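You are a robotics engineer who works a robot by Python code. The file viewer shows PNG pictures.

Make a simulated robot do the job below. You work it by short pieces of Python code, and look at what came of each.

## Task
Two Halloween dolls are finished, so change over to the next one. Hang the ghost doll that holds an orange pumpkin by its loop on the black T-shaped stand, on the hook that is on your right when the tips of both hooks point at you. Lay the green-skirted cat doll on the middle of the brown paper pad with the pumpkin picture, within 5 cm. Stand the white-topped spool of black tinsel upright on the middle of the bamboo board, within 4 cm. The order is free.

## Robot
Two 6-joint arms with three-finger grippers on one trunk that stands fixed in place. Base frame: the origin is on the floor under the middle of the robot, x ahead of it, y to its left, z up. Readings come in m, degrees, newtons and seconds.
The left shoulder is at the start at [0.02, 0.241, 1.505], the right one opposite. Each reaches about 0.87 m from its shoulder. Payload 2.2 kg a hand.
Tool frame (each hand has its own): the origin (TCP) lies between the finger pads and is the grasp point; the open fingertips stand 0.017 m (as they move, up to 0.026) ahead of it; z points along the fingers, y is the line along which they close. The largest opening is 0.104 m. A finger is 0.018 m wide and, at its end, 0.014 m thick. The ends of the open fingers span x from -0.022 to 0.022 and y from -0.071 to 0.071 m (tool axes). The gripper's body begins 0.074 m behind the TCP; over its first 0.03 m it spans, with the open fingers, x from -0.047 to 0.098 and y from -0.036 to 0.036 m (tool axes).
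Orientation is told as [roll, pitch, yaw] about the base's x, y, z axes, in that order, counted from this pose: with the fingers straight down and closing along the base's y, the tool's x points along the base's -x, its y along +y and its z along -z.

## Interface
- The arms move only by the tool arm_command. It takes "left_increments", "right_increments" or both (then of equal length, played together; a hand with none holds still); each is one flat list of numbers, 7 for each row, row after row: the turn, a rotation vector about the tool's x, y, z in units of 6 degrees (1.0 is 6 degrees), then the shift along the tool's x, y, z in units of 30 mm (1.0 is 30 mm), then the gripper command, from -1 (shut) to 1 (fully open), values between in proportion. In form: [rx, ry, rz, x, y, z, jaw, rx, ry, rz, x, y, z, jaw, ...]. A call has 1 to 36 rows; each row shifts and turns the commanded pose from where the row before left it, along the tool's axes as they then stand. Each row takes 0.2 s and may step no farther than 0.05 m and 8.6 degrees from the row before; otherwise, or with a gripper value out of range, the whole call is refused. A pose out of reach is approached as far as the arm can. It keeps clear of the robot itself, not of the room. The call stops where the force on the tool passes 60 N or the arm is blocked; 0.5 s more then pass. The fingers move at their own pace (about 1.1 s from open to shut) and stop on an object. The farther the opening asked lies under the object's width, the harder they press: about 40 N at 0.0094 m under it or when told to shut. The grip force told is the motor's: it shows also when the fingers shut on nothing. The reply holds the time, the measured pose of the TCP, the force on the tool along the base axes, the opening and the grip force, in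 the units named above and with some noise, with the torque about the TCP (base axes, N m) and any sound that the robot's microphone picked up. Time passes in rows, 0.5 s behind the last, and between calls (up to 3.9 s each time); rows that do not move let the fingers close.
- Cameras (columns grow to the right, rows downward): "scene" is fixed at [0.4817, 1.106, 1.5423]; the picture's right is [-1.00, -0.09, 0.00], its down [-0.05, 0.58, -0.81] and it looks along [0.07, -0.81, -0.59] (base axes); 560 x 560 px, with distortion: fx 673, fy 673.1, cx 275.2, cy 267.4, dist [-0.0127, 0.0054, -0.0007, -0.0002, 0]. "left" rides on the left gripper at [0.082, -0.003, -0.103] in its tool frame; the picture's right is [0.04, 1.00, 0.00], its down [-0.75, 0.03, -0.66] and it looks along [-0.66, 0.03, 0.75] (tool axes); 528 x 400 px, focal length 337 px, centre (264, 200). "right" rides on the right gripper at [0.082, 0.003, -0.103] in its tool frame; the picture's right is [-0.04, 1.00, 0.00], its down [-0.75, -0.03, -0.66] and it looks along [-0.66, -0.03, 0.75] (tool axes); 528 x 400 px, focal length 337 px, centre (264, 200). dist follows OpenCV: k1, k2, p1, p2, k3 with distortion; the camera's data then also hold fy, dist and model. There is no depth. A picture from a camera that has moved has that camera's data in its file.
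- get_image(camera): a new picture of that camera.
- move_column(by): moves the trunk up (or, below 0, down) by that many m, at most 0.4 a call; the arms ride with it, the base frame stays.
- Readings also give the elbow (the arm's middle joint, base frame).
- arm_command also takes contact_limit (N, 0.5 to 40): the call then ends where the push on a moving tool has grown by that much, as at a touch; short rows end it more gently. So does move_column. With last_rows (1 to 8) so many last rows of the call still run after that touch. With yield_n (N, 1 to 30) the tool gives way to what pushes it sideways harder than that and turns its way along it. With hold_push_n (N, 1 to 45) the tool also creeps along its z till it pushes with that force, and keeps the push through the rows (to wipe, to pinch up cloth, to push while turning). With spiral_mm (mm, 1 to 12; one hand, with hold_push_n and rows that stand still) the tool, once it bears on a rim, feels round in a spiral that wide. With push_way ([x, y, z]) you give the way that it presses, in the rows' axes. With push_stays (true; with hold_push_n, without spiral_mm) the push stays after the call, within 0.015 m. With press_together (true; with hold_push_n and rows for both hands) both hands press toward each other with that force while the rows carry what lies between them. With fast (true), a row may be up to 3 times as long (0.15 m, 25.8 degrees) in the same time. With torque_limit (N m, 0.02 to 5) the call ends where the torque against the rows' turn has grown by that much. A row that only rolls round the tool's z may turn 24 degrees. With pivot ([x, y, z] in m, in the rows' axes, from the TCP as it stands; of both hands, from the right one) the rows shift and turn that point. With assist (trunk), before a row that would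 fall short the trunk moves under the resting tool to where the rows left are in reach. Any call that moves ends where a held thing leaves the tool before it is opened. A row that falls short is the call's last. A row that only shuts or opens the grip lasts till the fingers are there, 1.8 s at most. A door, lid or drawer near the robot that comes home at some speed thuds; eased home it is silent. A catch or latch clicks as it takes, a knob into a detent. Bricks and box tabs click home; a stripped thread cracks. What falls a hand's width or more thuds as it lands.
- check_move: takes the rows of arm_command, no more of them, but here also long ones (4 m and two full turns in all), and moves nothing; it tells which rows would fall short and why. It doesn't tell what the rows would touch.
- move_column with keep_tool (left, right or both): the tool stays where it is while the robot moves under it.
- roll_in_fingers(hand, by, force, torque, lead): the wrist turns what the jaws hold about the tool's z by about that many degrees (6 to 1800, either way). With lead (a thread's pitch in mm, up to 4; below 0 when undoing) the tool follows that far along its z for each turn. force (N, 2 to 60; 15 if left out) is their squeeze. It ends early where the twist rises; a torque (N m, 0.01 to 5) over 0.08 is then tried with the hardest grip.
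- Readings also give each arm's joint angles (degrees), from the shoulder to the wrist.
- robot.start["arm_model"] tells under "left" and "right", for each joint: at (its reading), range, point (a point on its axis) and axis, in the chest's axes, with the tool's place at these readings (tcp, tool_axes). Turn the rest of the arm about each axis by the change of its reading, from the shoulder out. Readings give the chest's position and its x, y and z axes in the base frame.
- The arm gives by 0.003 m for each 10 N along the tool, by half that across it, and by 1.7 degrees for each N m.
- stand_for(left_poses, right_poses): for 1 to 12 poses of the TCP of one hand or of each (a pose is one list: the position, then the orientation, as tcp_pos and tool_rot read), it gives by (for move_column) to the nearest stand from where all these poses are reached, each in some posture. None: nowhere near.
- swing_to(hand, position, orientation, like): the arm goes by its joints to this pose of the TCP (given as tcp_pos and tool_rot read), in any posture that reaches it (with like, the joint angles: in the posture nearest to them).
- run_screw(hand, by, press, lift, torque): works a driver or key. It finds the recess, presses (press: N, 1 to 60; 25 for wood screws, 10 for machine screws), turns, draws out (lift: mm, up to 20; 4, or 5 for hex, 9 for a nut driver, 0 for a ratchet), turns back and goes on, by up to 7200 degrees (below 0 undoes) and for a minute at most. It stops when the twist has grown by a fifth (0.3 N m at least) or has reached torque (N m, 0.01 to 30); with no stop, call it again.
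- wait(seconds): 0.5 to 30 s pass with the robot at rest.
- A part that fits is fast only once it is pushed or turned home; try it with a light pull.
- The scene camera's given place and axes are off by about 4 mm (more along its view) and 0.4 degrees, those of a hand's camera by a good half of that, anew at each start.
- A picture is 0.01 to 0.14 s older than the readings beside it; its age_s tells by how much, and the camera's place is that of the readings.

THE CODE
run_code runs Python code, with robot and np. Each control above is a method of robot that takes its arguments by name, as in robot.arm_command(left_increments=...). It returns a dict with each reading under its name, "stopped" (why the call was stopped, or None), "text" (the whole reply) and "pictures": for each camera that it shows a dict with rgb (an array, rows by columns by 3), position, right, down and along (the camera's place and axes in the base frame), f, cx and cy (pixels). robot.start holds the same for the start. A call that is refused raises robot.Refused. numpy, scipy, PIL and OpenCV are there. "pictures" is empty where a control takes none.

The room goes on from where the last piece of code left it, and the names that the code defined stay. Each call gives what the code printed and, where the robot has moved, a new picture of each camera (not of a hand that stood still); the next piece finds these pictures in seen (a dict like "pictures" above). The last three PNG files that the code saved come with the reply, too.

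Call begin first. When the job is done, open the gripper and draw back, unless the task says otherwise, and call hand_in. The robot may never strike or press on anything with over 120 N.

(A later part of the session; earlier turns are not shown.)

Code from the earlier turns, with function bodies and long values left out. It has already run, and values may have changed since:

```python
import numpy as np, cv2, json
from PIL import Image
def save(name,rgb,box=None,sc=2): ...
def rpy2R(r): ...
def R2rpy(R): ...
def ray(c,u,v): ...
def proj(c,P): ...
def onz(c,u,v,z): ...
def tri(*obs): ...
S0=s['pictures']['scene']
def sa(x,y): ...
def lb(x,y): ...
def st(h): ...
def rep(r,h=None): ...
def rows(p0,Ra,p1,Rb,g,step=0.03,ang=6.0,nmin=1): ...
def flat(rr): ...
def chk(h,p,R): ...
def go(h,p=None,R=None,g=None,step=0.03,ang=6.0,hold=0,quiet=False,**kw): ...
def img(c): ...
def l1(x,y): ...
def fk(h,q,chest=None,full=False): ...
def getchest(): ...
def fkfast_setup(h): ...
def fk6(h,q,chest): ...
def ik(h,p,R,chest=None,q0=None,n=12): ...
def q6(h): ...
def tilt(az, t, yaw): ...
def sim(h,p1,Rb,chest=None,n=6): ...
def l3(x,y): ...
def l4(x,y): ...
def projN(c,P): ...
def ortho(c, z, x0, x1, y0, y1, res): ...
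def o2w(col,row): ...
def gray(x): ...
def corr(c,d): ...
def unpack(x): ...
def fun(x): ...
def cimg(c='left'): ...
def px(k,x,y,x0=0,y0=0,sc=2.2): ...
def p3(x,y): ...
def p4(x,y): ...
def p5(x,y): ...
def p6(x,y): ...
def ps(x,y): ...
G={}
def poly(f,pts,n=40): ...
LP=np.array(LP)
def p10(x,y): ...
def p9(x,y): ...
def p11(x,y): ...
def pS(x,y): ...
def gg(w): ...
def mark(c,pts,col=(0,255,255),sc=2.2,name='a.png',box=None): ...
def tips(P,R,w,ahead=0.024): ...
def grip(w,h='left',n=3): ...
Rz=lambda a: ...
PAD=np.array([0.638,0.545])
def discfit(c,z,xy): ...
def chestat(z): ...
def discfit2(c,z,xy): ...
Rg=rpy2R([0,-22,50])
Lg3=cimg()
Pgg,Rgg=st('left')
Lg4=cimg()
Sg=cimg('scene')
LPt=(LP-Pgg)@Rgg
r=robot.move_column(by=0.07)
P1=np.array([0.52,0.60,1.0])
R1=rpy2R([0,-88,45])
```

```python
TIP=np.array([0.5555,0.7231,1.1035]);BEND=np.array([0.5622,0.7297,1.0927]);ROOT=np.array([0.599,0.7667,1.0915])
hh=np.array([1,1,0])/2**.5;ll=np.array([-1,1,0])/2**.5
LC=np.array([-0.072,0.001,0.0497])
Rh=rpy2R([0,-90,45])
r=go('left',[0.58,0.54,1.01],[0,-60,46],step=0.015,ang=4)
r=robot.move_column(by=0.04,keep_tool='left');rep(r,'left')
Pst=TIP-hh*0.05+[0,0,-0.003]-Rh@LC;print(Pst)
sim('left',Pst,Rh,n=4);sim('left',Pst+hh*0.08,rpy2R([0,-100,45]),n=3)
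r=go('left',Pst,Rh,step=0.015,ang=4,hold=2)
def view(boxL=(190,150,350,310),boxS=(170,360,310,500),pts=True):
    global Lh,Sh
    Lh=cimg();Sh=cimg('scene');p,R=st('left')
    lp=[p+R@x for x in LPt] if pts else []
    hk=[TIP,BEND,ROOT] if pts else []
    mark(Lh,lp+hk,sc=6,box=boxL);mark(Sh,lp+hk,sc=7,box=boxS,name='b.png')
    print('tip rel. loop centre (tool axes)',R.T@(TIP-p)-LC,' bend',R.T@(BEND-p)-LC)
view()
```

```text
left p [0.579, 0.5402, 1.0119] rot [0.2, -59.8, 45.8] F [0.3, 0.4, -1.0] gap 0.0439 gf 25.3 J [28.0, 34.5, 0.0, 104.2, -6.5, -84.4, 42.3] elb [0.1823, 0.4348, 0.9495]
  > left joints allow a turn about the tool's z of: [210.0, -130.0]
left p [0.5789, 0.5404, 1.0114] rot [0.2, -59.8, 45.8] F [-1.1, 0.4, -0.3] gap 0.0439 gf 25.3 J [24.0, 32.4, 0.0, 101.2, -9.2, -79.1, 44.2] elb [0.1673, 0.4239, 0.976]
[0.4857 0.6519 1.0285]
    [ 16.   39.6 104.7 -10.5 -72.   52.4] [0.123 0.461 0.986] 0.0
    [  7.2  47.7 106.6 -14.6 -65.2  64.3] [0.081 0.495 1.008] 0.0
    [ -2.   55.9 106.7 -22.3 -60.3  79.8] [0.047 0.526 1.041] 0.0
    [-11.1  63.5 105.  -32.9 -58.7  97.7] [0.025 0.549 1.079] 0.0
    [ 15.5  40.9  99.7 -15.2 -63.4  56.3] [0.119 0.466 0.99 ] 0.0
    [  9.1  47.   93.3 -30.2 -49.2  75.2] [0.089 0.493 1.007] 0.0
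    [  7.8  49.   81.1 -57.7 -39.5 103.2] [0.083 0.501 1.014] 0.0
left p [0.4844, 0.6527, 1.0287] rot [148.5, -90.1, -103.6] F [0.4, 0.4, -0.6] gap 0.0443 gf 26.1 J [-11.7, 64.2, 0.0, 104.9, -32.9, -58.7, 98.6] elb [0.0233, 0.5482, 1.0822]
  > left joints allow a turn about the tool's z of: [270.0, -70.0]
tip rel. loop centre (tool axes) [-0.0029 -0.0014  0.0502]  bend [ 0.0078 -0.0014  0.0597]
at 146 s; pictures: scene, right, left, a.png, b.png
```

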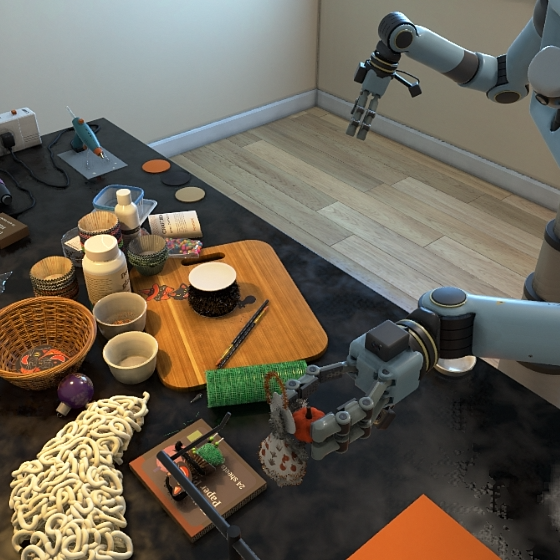

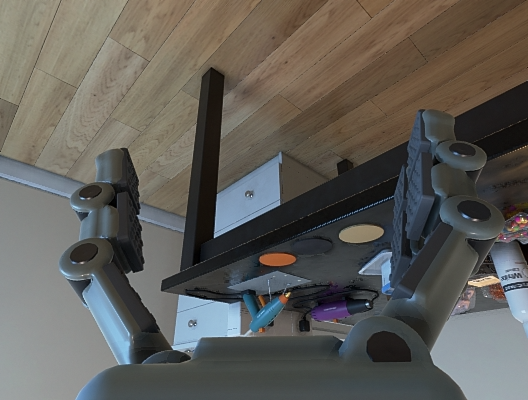

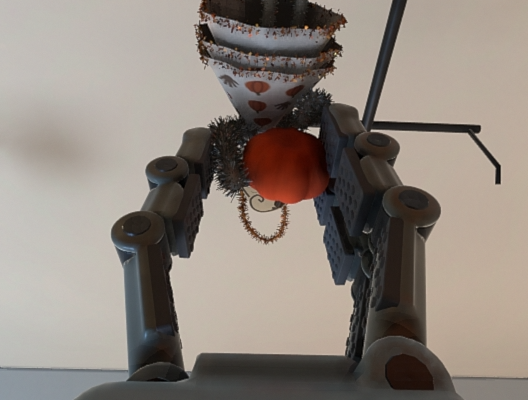

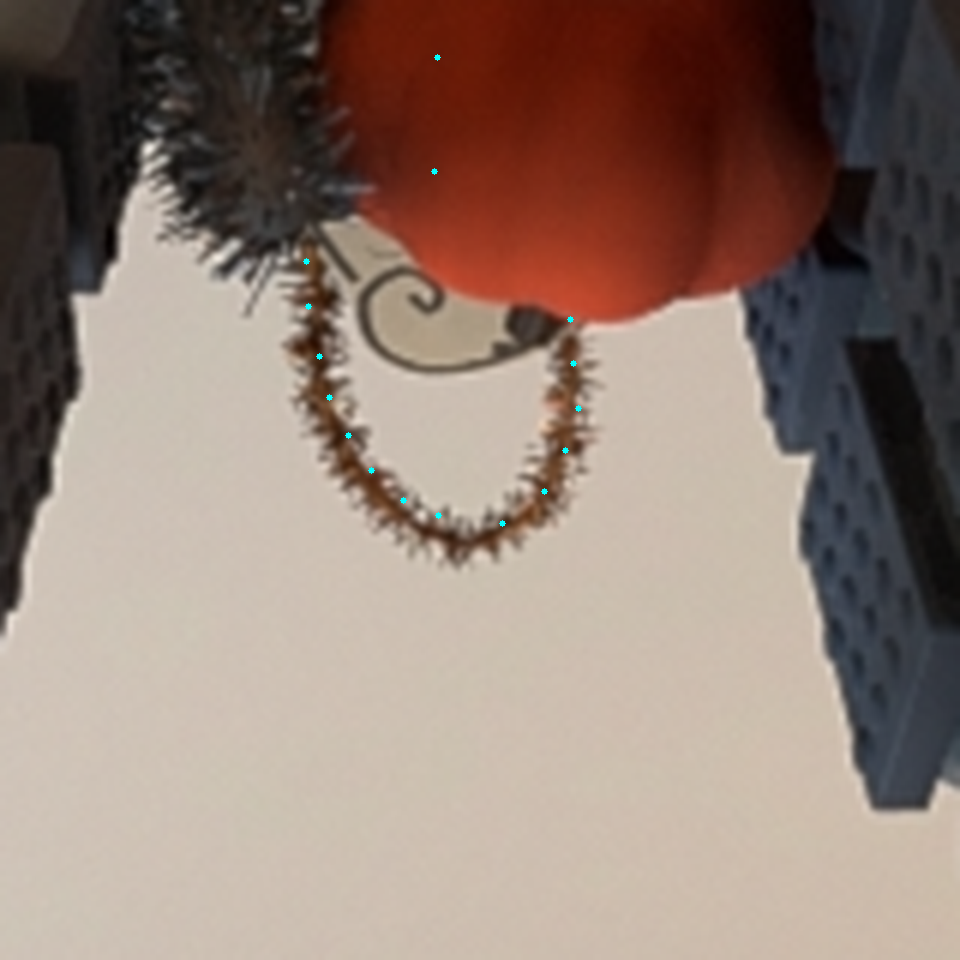

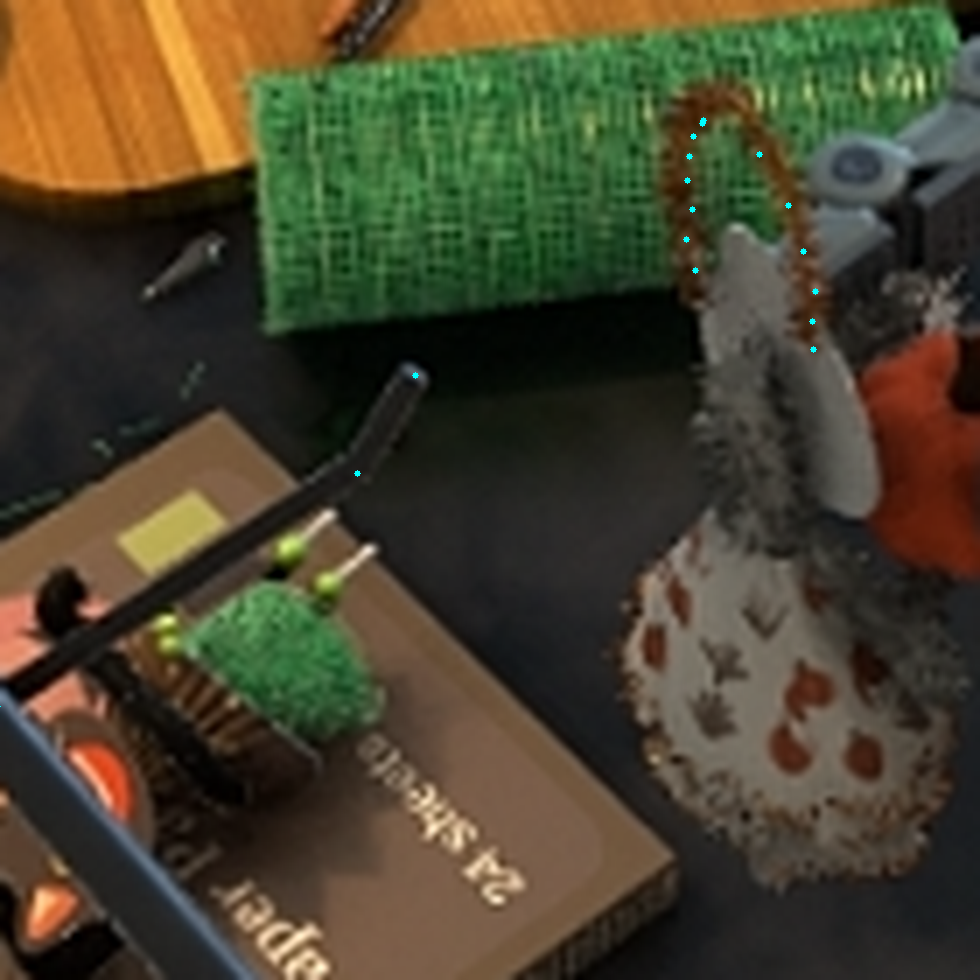

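```python
Sh0=Sh;Lh0=Lh;ph0,Rh0=st('left')
r=go('left',Pst+hh*0.02+[0,0,-0.055],Rh,step=0.012,hold=2)
view(boxL=(190,160,350,320),boxS=(170,380,310,520))
```

```text
left p [0.501, 0.6663, 0.9736] rot [-120.2, -90.0, 165.1] F [0.3, -0.9, -0.2] gap 0.0443 gf 25.9 J [-4.4, 51.1, 0.0, 93.6, -43.4, -47.9, 96.2] elb [0.0353, 0.5076, 1.0193]
  > left joints allow a turn about the tool's z of: [270.0, -70.0]
tip rel. loop centre (tool axes) [-0.0579  0.0008  0.029 ]  bend [-0.0471  0.0007  0.0384]
at 148 s; pictures: scene, left, a.png, b.png
```

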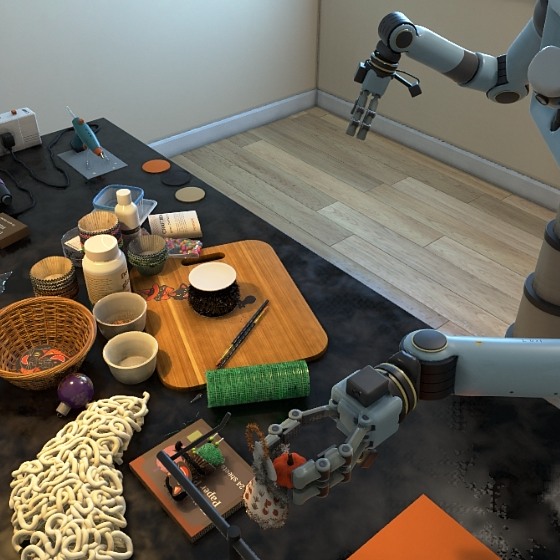

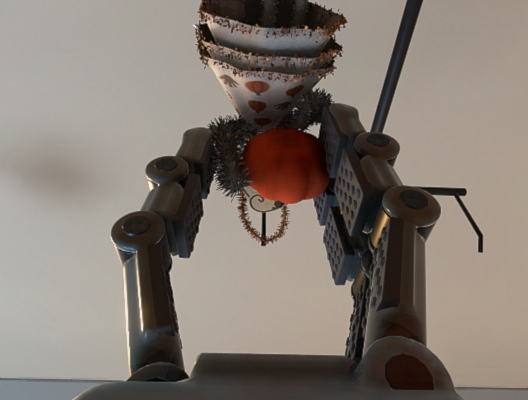

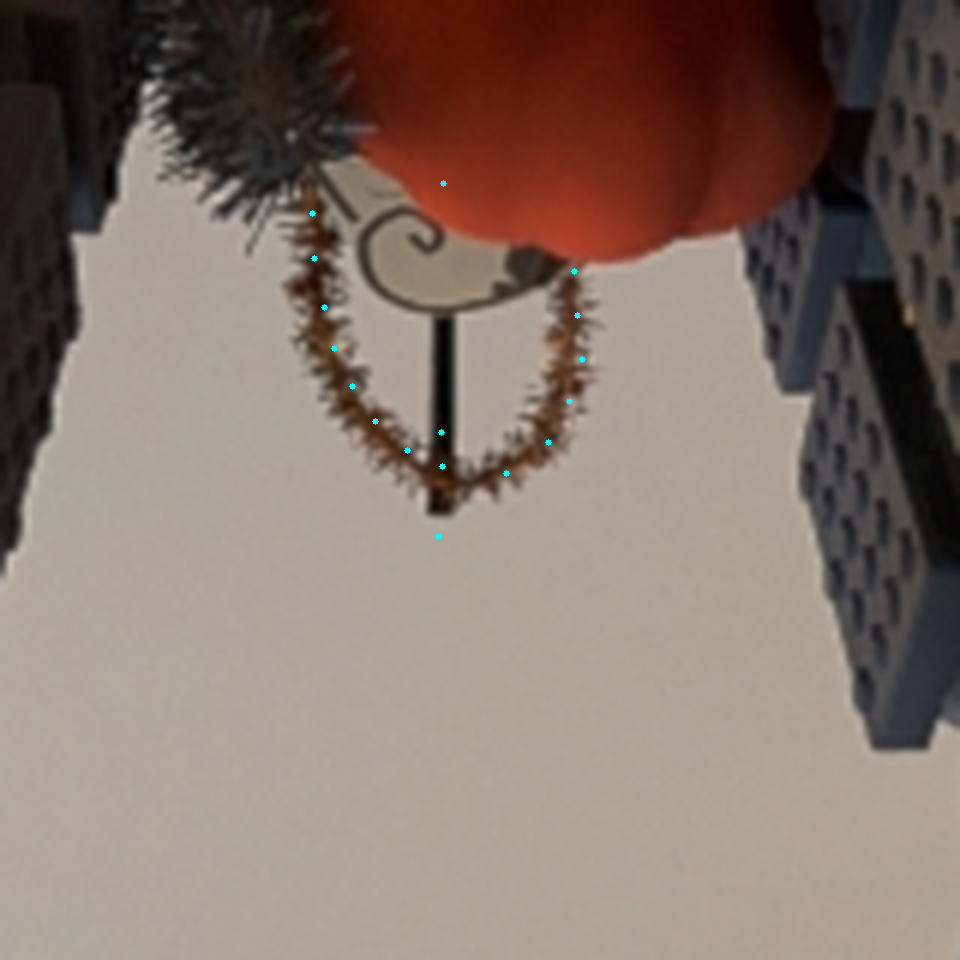

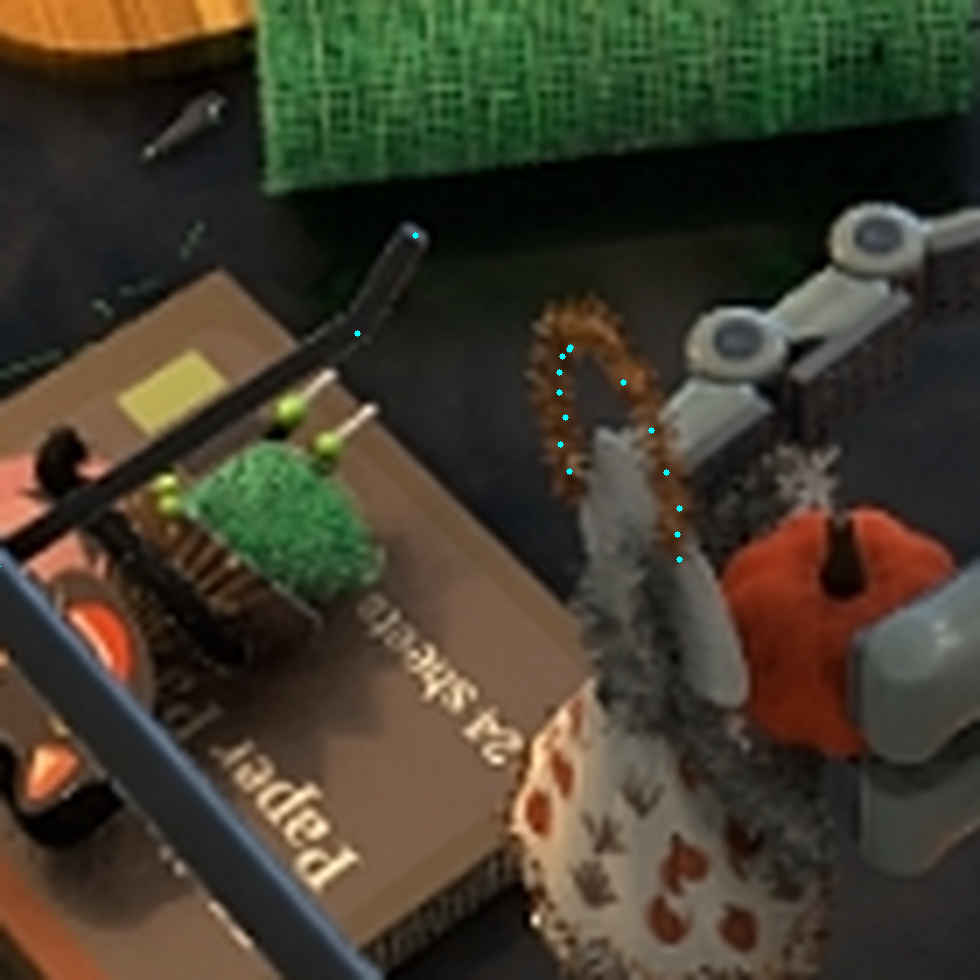

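```python
def pp(c,x,y,x0,y0,sc): return (c,x0+(x+.5)/sc-.5,y0+(y+.5)/sc-.5)
p,R=st('left')
t,e=tri(pp(Lh,440,511,190,160,6),pp(Sh,413,234,170,380,7));print('tip',t,e,TIP)
for nm,a,b in [('looptop',(456,488),(580,313)),('headtop',(436,311),(607,431))]:
    t,e=tri(pp(Lh,*a,190,160,6),pp(Sh,*b,170,380,7));print(nm,R.T@(t-p),e)
for nm,a,b in [('looptop',(456,548),(716,95)),('headtop',(436,371),(737,228))]:
    t,e=tri(pp(Lh0,*a,190,150,6),pp(Sh0,*b,170,360,7));print(nm,Rh0.T@(t-ph0),e)
```

```text
tip [0.5562 0.7233 1.1014] [0.0016, 0.0016] [0.5555 0.7231 1.1035]
looptop [-0.0956  0.002   0.0547] [0.0015, 0.0015]
headtop [-0.0615 -0.0022  0.0475] [0.0023, 0.0023]
looptop [-0.0959  0.003   0.055 ] [0.0002, 0.0002]
headtop [-0.0631 -0.0009  0.0486] [0.0013, 0.0013]
at 148 s; pictures: none, as the robot has not moved
```

```python
LC=np.array([-0.076,0.001,0.051])
LPt=LPt+np.array([-0.004,0,0.0015])
TIP=np.array([0.556,0.7232,1.1025]);BEND=np.array([0.5625,0.7297,1.092])
def goloop(C,R,**kw): return go('left',np.array(C)-R@LC,R,**kw)
r=goloop(TIP-hh*0.03+[0,0,-0.001],Rh,step=0.012,quiet=True)
r=goloop(TIP-hh*0.010+[0,0,-0.001],Rh,step=0.005,hold=2,contact_limit=2.5)
view(boxS=(170,370,290,490))
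```

```text
left p [0.5137, 0.68, 1.0253] rot [64.0, -90.0, -19.0] F [-0.2, 0.4, 0.4] gap 0.0443 gf 26.1 J [-2.4, 58.0, 0.0, 96.0, -33.7, -50.1, 92.1] elb [0.0459, 0.5308, 1.0527]
  > left joints allow a turn about the tool's z of: [260.0, -80.0]
tip rel. loop centre (tool axes) [-0.0012 -0.0004  0.0095]  bend [ 0.0093 -0.0004  0.0187]
at 151 s; pictures: scene, left, a.png, b.png
```

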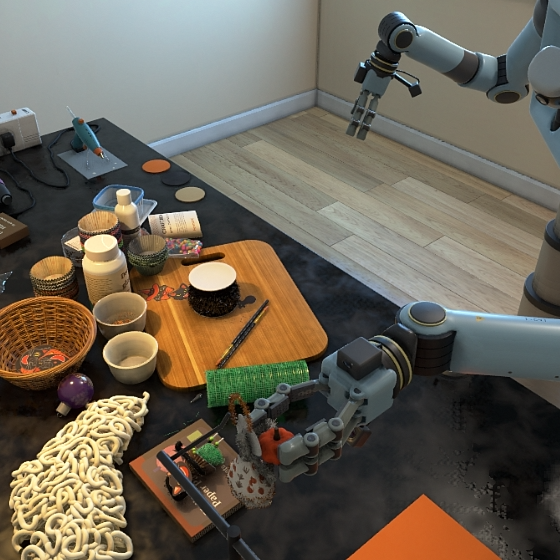

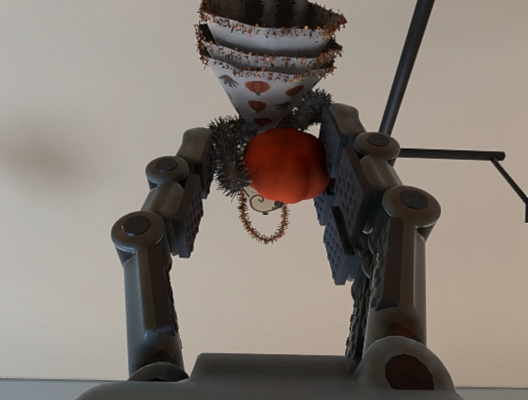

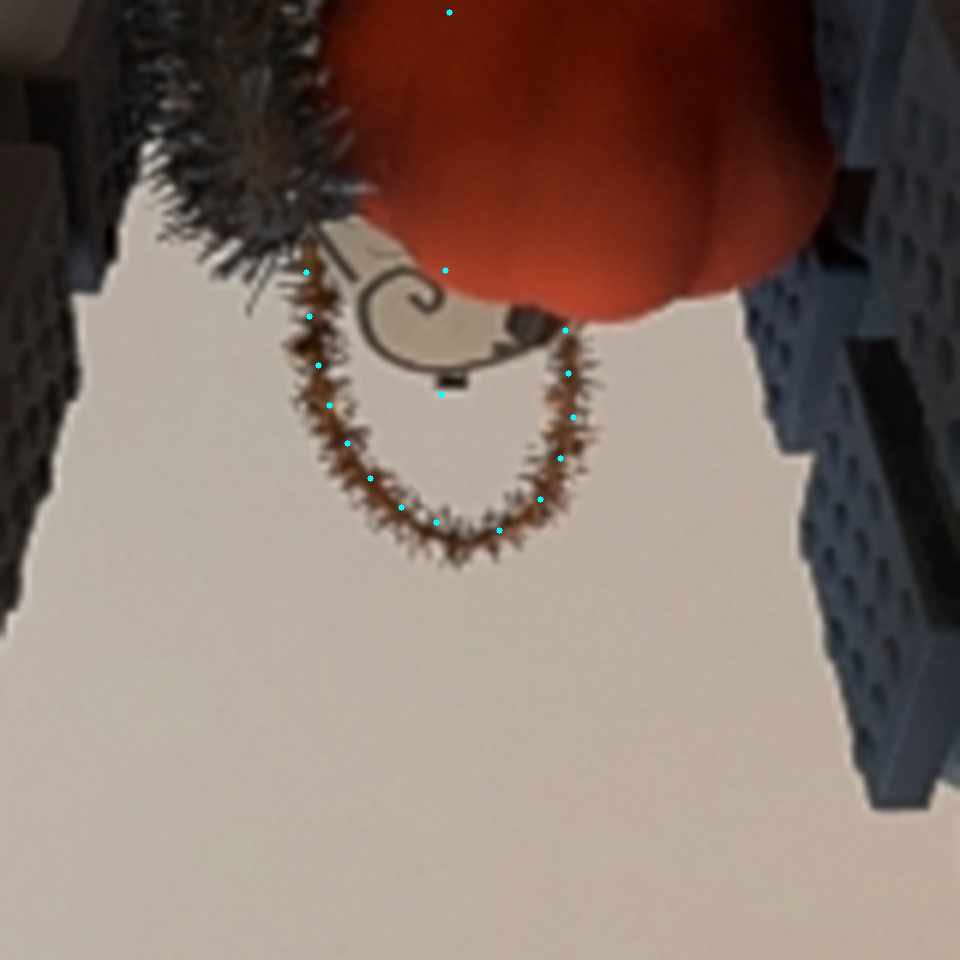

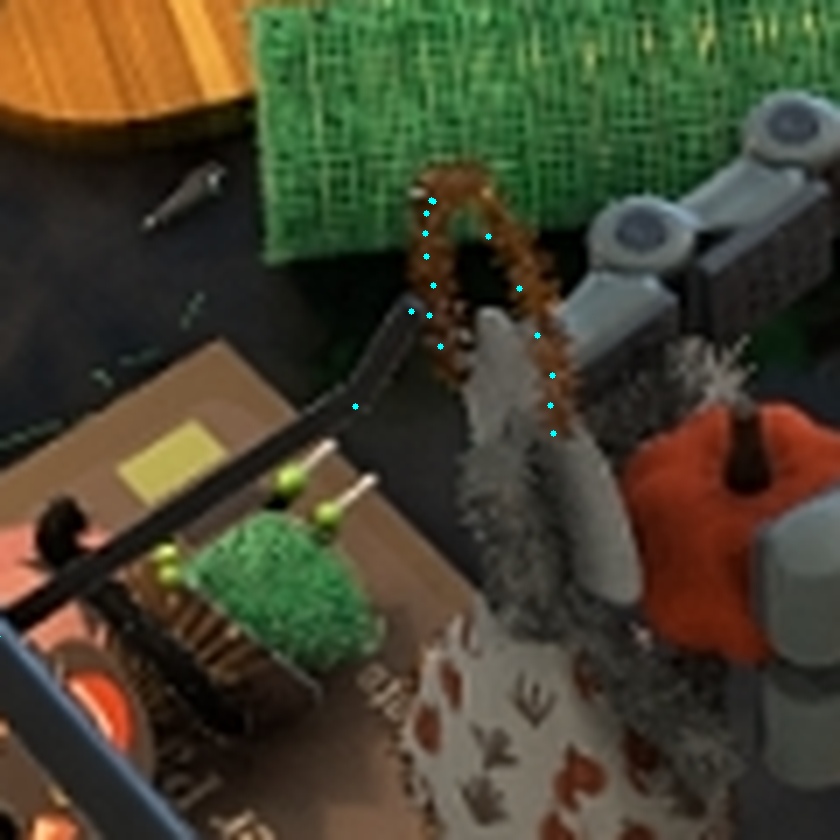

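```python
r=goloop(TIP+hh*0.001+[0,0,-0.003],Rh,step=0.003,hold=1,contact_limit=2.0)
if not r['stopped']:
    r=goloop(BEND+hh*0.005+[0,0,0.001],Rh,step=0.003,hold=2,contact_limit=2.0)
view(boxS=(160,380,280,500),pts=False)
```

```text
left p [0.5214, 0.6867, 1.0246] rot [-119.9, -90.1, 164.7] F [0.3, 0.0, 0.7] gap 0.0443 gf 25.6 J [0.0, 56.3, 0.0, 93.4, -34.3, -47.8, 90.8] elb [0.0542, 0.5258, 1.0451]
  > left joints allow a turn about the tool's z of: [260.0, -80.0]
left p [0.5278, 0.6969, 1.0178] rot [-136.6, -89.5, -177.8] F [-0.5, 0.3, 0.1] gap 0.0443 gf 25.5 J [2.8, 53.9, 0.0, 89.5, -36.6, -45.1, 90.6] elb [0.0627, 0.5196, 1.0372]
  > left joints allow a turn about the tool's z of: [260.0, -80.0]
tip rel. loop centre (tool axes) [-0.0084 -0.0033 -0.0119]  bend [ 0.0021 -0.0033 -0.0028]
at 154 s; pictures: scene, left, a.png, b.png
```

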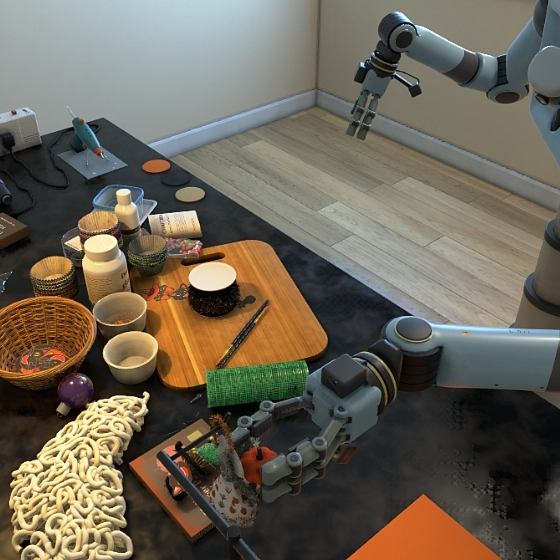

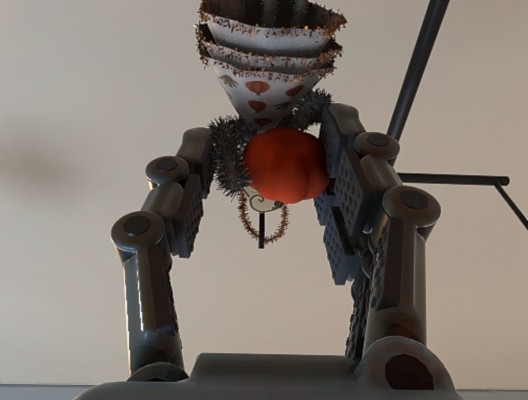

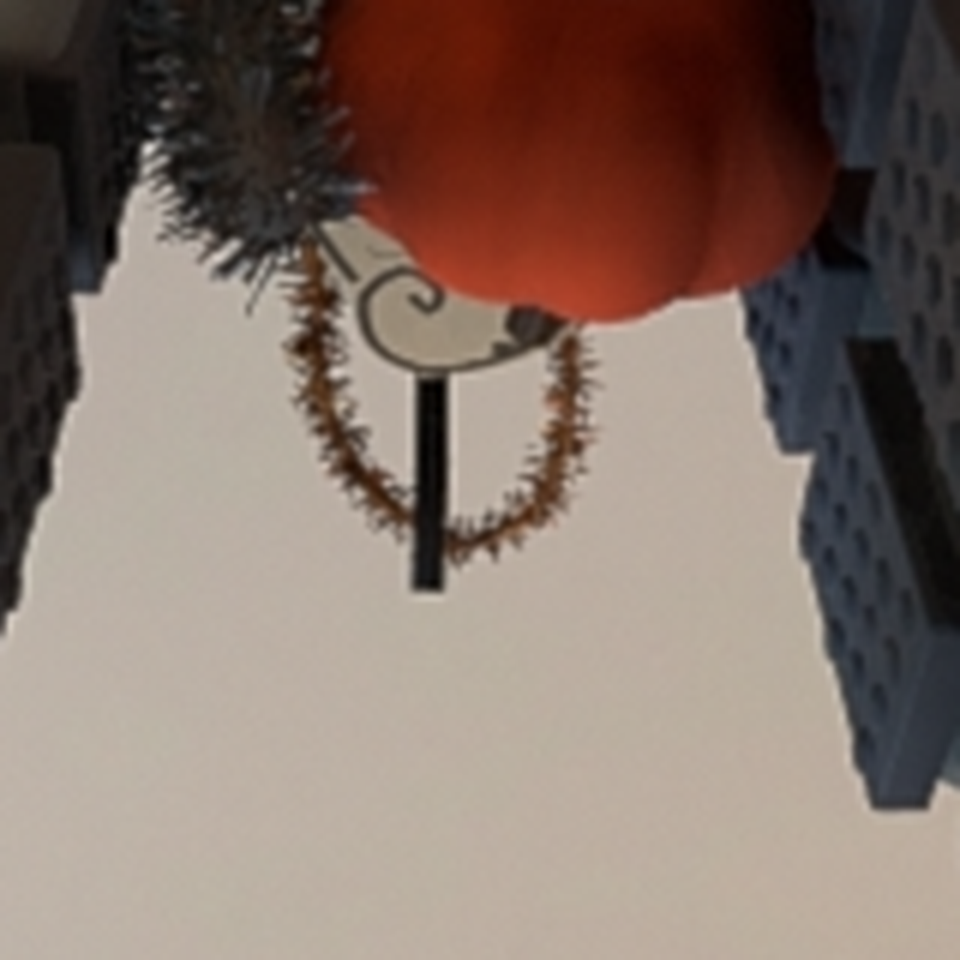

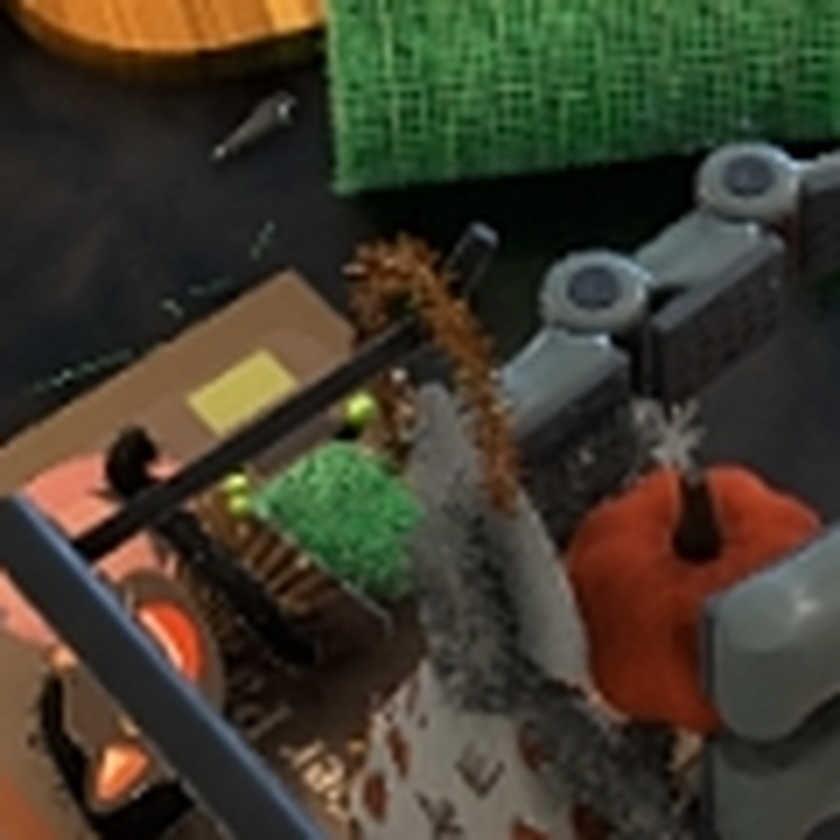

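```python
Rh2=rpy2R([0,-99,45]);MID=BEND+hh*0.022
LC=np.array([-0.076,0.002,0.051])
r=goloop(MID+[0,0,-0.002],Rh2,step=0.003,ang=1.5,hold=1,contact_limit=2.0)
if not r['stopped']:
    r=goloop(MID+[0,0,-0.010],Rh2,step=0.0015,hold=3,contact_limit=1.8)
view(boxS=(150,390,270,510),pts=False)
p,R=st('left');print('loop top',p+R@np.array([-0.094,0.002,0.054]),'lateral',(p+R@np.array([-0.094,0.002,0.054])-MID)@ll)
```

```text
left p [0.5535, 0.7167, 1.0065] rot [179.4, -81.4, -134.5] F [-0.4, 0.0, -0.2] gap 0.0443 gf 25.8 J [11.3, 46.0, 0.0, 75.0, -62.1, -35.7, 105.1] elb [0.0941, 0.4873, 1.0037]
  > left joints allow a turn about the tool's z of: [280.0, -60.0]
left p [0.5534, 0.7162, 0.9974] rot [179.1, -80.7, -134.0] F [-0.1, -0.3, 1.6] gap 0.0443 gf 25.6 J [12.0, 44.7, 0.0, 73.0, -66.5, -35.2, 108.3] elb [0.1045, 0.4807, 0.9997]
  > left joints allow a turn about the tool's z of: [280.0, -60.0]
tip rel. loop centre (tool axes) [-0.0266  0.0014 -0.0273]  bend [-0.0148  0.0013 -0.0199]
loop top [0.5791 0.7444 1.0989] lateral -0.0012945336997734393
at 159 s; pictures: scene, left, a.png, b.png
```

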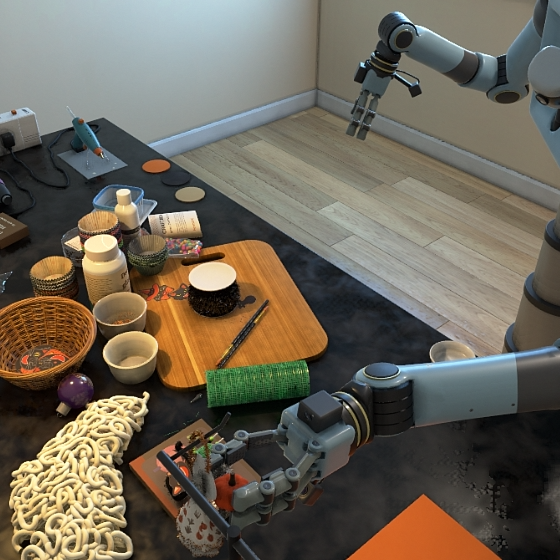

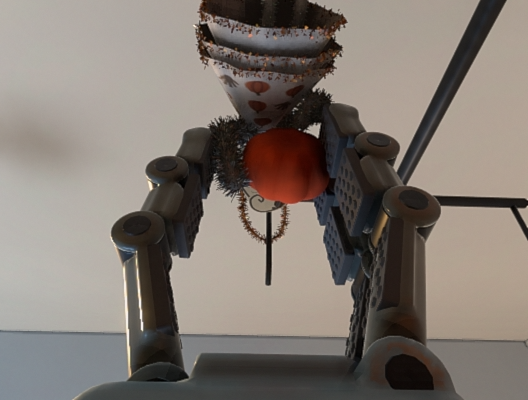

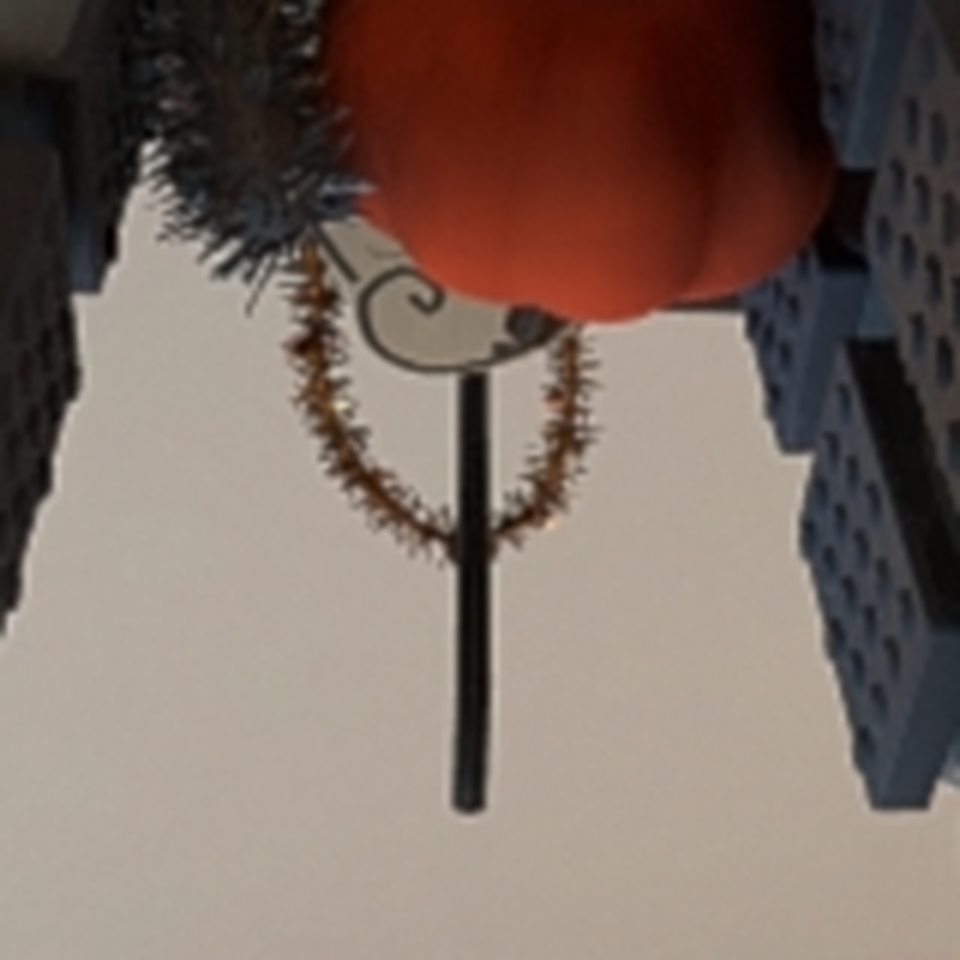

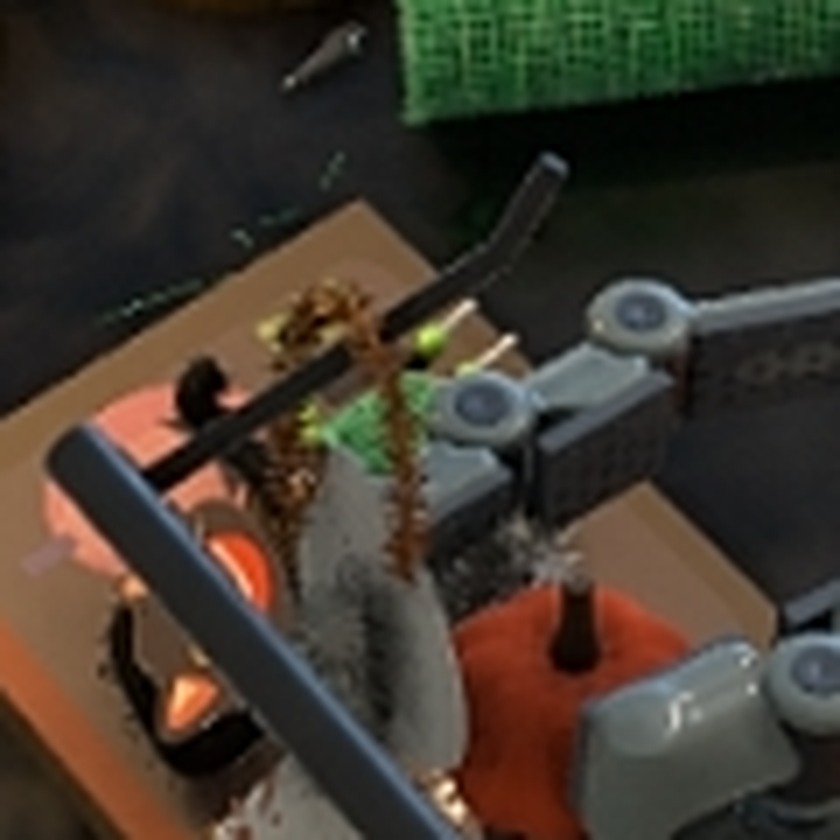

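```python
p,R=st('left')
r=go('left',p+[0,0,-0.003]+ll*0.001,None,step=0.001,hold=3,contact_limit=1.8)
r=robot.wait(seconds=1.0);rep(r,'left')
for w in (0.041,0.045,0.049,0.055,0.064,0.080): grip(w,n=2)
r=robot.wait(seconds=2.0);rep(r,'left')
view(boxL=(130,0,400,320),boxS=(140,390,290,560),pts=False)
mark(Lh,[],sc=3,box=(100,0,440,320))
```

```text
left p [0.5535, 0.7184, 0.9963] rot [178.8, -80.5, -133.9] F [0.5, -0.8, 1.6] gap 0.0443 gf 26.1 J [12.0, 44.7, 0.0, 72.6, -67.2, -35.0, 109.0] elb [0.1002, 0.48, 1.0008]
STOPPED stopped in row 4 (left hand): the force on the tool changed by as much as was asked; the commanded pose now lies on the row's line, as far along as the tool got
  > left joints allow a turn about the tool's z of: [280.0, -60.0]
  > stopped in row 4 (left hand): the force on the tool changed by as much as was asked; the commanded pose now lies on the row's line, as far along as the tool got
left p [0.5535, 0.7184, 0.9963] rot [178.7, -80.5, -133.7] F [0.5, -0.4, 1.0] gap 0.0443 gf 26.4 J [12.0, 44.7, 0.0, 72.6, -67.2, -35.0, 109.0] elb [0.1002, 0.48, 1.0008]
ask 0.041 gap 0.0443 gf 9.4 F [-0.8, 0.2, 1.9] None
ask 0.045 gap 0.0443 gf 0.3 F [0.8, 0.1, 0.8] None
ask 0.049 gap 0.0485 gf 0.1 F [-1.2, 0.4, -0.5] None
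ask 0.055 gap 0.0546 gf 0.2 F [-0.8, -0.3, 0.0] None
ask 0.064 gap 0.0634 gf 0.1 F [-0.4, 0.4, 0.1] None
ask 0.08 gap 0.08 gf 0.4 F [0.4, -0.4, -0.2] None
left p [0.5536, 0.7163, 0.9961] rot [178.8, -80.6, -133.6] F [1.3, 0.1, -0.5] gap 0.0798 gf 0.0 J [12.0, 44.6, 0.0, 72.8, -66.9, -35.1, 108.7] elb [0.0999, 0.4816, 0.9995]
tip rel. loop centre (tool axes) [-0.0279  0.0015 -0.0271]  bend [-0.016   0.0015 -0.0198]
at 168 s; pictures: scene, left, b.png, a.png
```

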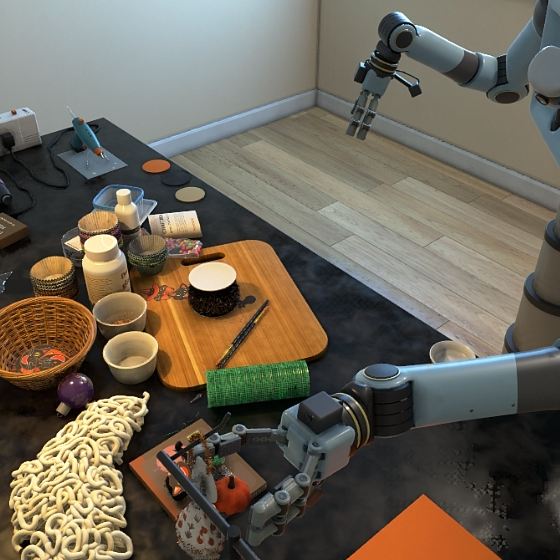

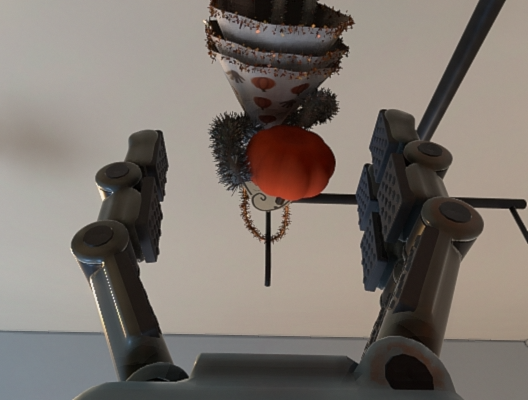

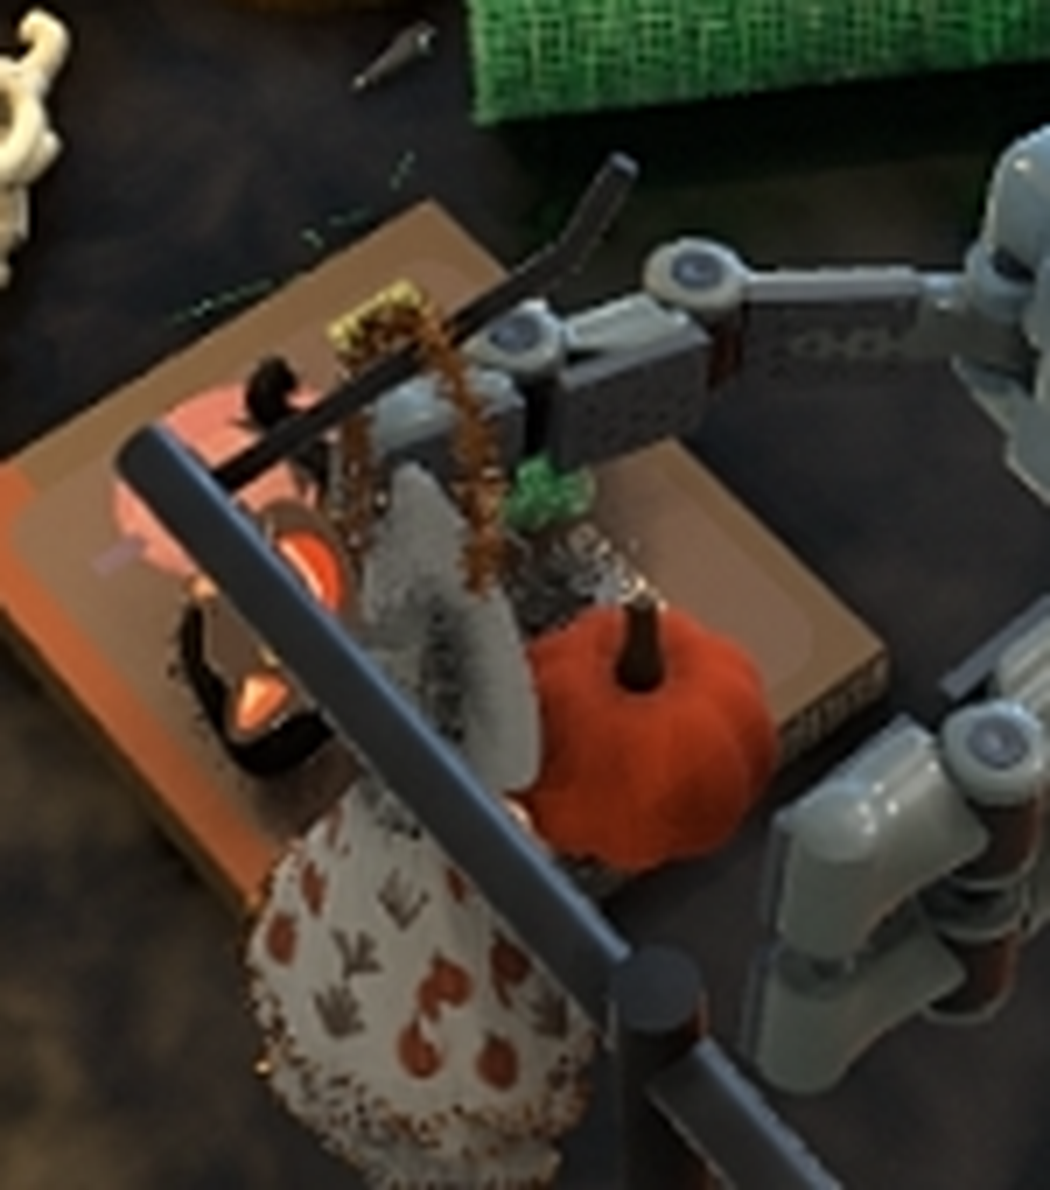

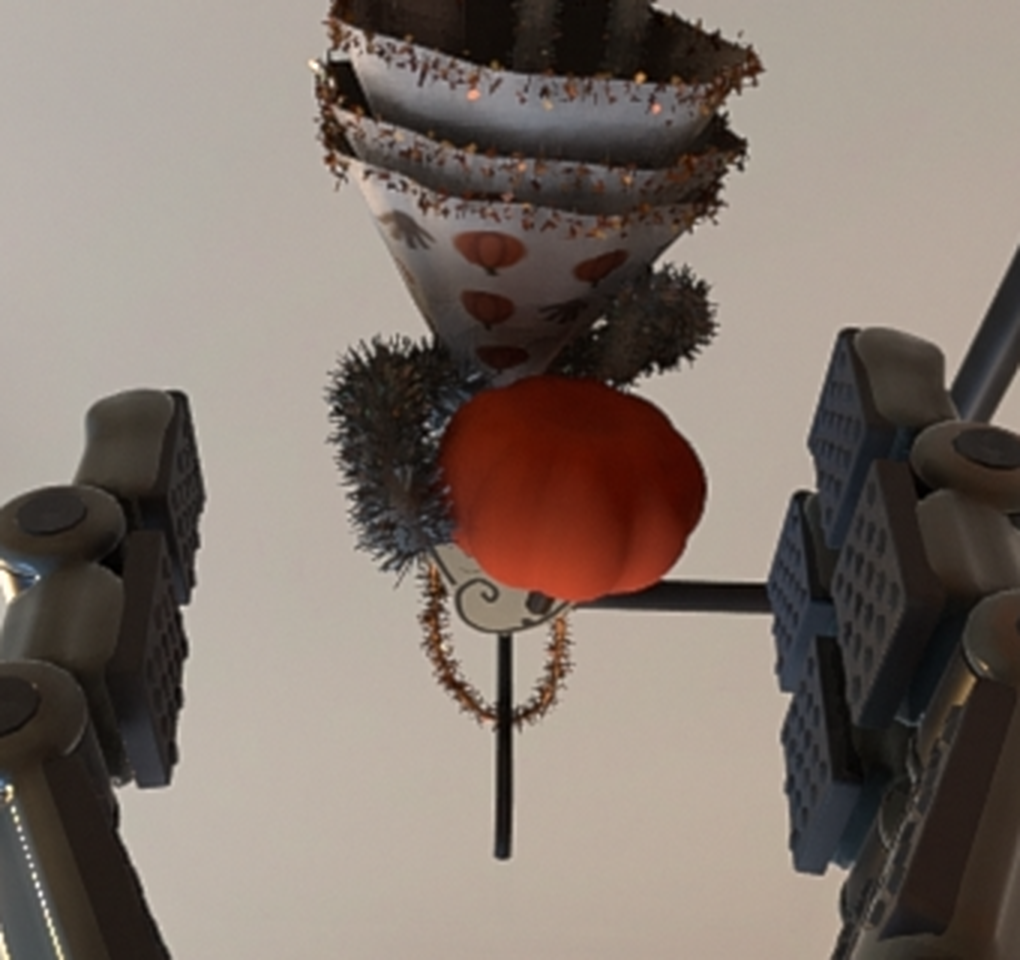

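```python
p,R=st('left')
r=go('left',p-hh*0.08,None,step=0.01)
grip(0.104)
sim('left',[0.48,0.58,1.02],[0,-55,50],n=4);chk('left',[0.48,0.58,1.02],[0,-55,50])
r=go('left',[0.48,0.58,1.02],[0,-55,50],step=0.015,ang=4)
r=robot.wait(seconds=4.0)
Lf=cimg();mark(Lf,[],name='a.png')
```

```text
left p [0.4982, 0.6598, 0.9981] rot [178.7, -80.7, -133.5] F [-0.8, -0.4, 0.3] gap 0.0799 gf 0.1 J [-4.4, 49.4, 0.0, 93.0, -57.8, -49.3, 104.7] elb [0.0361, 0.5026, 1.0091]
  > left joints allow a turn about the tool's z of: [270.0, -60.0]
ask 0.104 gap 0.1034 gf 0.0 F [0.2, -1.2, 0.0] None
    [ -6.1  54.3 103.  -35.1 -56.8  90.1] [0.032 0.52  1.033] 0.0
    [ -5.1  58.8 109.9 -16.3 -65.9  81.1] [0.038 0.535 1.056] 0.0
    [ -0.8  61.3 114.   -0.2 -75.2  74.2] [0.052 0.543 1.069] 0.0
    [  6.2  60.5 115.3  12.7 -85.4  67.3] [0.073 0.54  1.069] 0.0
every row is in reach
left p [0.4776, 0.5804, 1.0206] rot [-0.2, -55.1, 50.2] F [0.6, -1.1, 0.1] gap 0.1034 gf 0.2 J [5.0, 62.3, 0.0, 115.8, 13.6, -84.8, 69.0] elb [0.0702, 0.5439, 1.0745]
  > left joints allow a turn about the tool's z of: [240.0, -100.0]
at 179 s; pictures: scene, left, a.png
```

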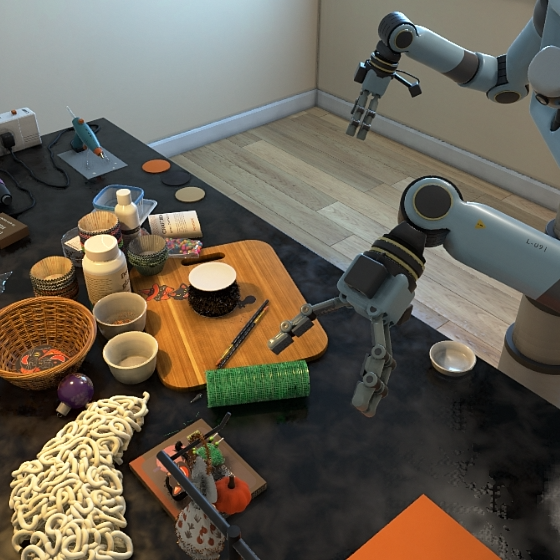

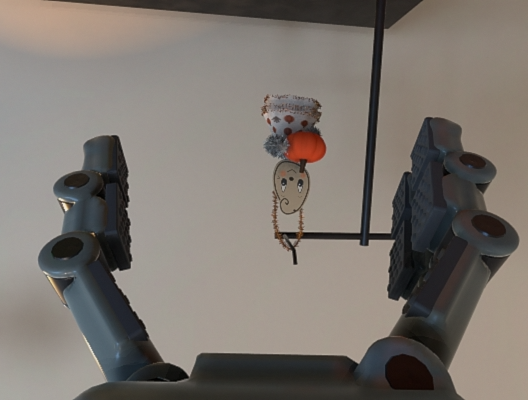

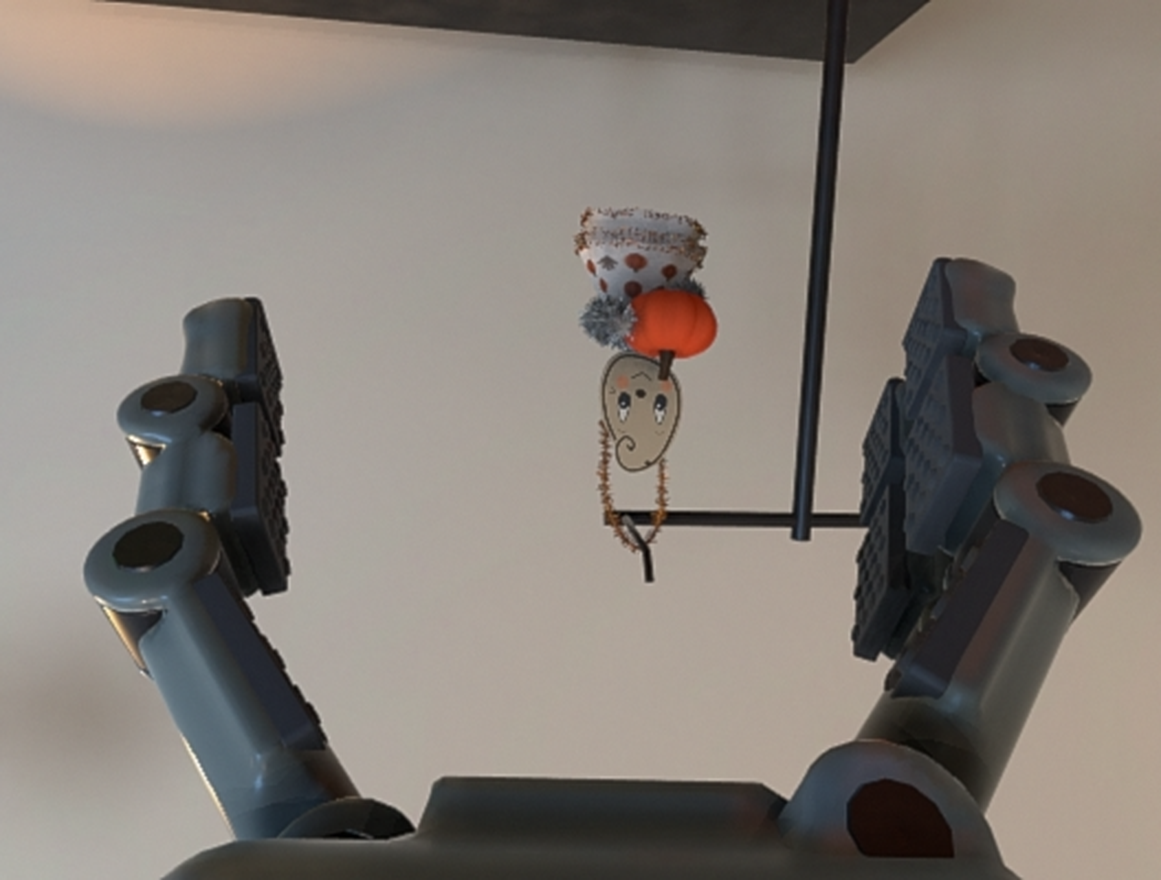

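```python
r=go('left',[0.50,0.47,0.98],[0,-25,25],step=0.02,quiet=True)
r=robot.move_column(by=0.2);rep(r,'left')
chk('left',[0.50,0.43,1.10],[0,-5,10])
r=go('left',[0.50,0.43,1.10],[0,-5,10],step=0.02)
r=robot.wait(seconds=5.0)
Lf=cimg();Sf=cimg('scene')
im=ortho(Lf,0.785,0.42,0.87,0.0,0.70,0.0006)[0]
for q in (PAD,(0.658,0.175)): cv2.circle(im,(int((0.70-q[1])/.0006),int((0.87-q[0])/.0006)),4,(0,255,255),-1)
Image.fromarray(im).save('a.png')
Image.fromarray(np.hstack([S0['rgb'],Sf['rgb']]).astype(np.uint8)).resize((1680,840),Image.LANCZOS).save('b.png')
print('spool',discfit2(Sf,0.835,(0.673,0.18)))
```

```text
left p [0.4984, 0.4697, 1.1787] rot [0.3, -25.1, 24.6] F [-0.6, -0.4, 0.1] gap 0.1034 gf 0.0 J [22.3, 42.3, 0.0, 106.6, 33.0, -103.1, 31.6] elb [0.1468, 0.4749, 1.2142]
every row is in reach
left p [0.5014, 0.4299, 1.1007] rot [-0.2, -5.1, 9.7] F [-0.2, 0.2, 0.5] gap 0.1034 gf 0.1 J [28.4, 29.7, 0.0, 89.6, 28.9, -112.8, 9.2] elb [0.1887, 0.4118, 1.1846]
  > left joints allow a turn about the tool's z of: [180.0, -160.0]
spool [0.6742 0.1782 0.0839 0.0857]
at 190 s; pictures: scene, right, left, a.png, b.png
```

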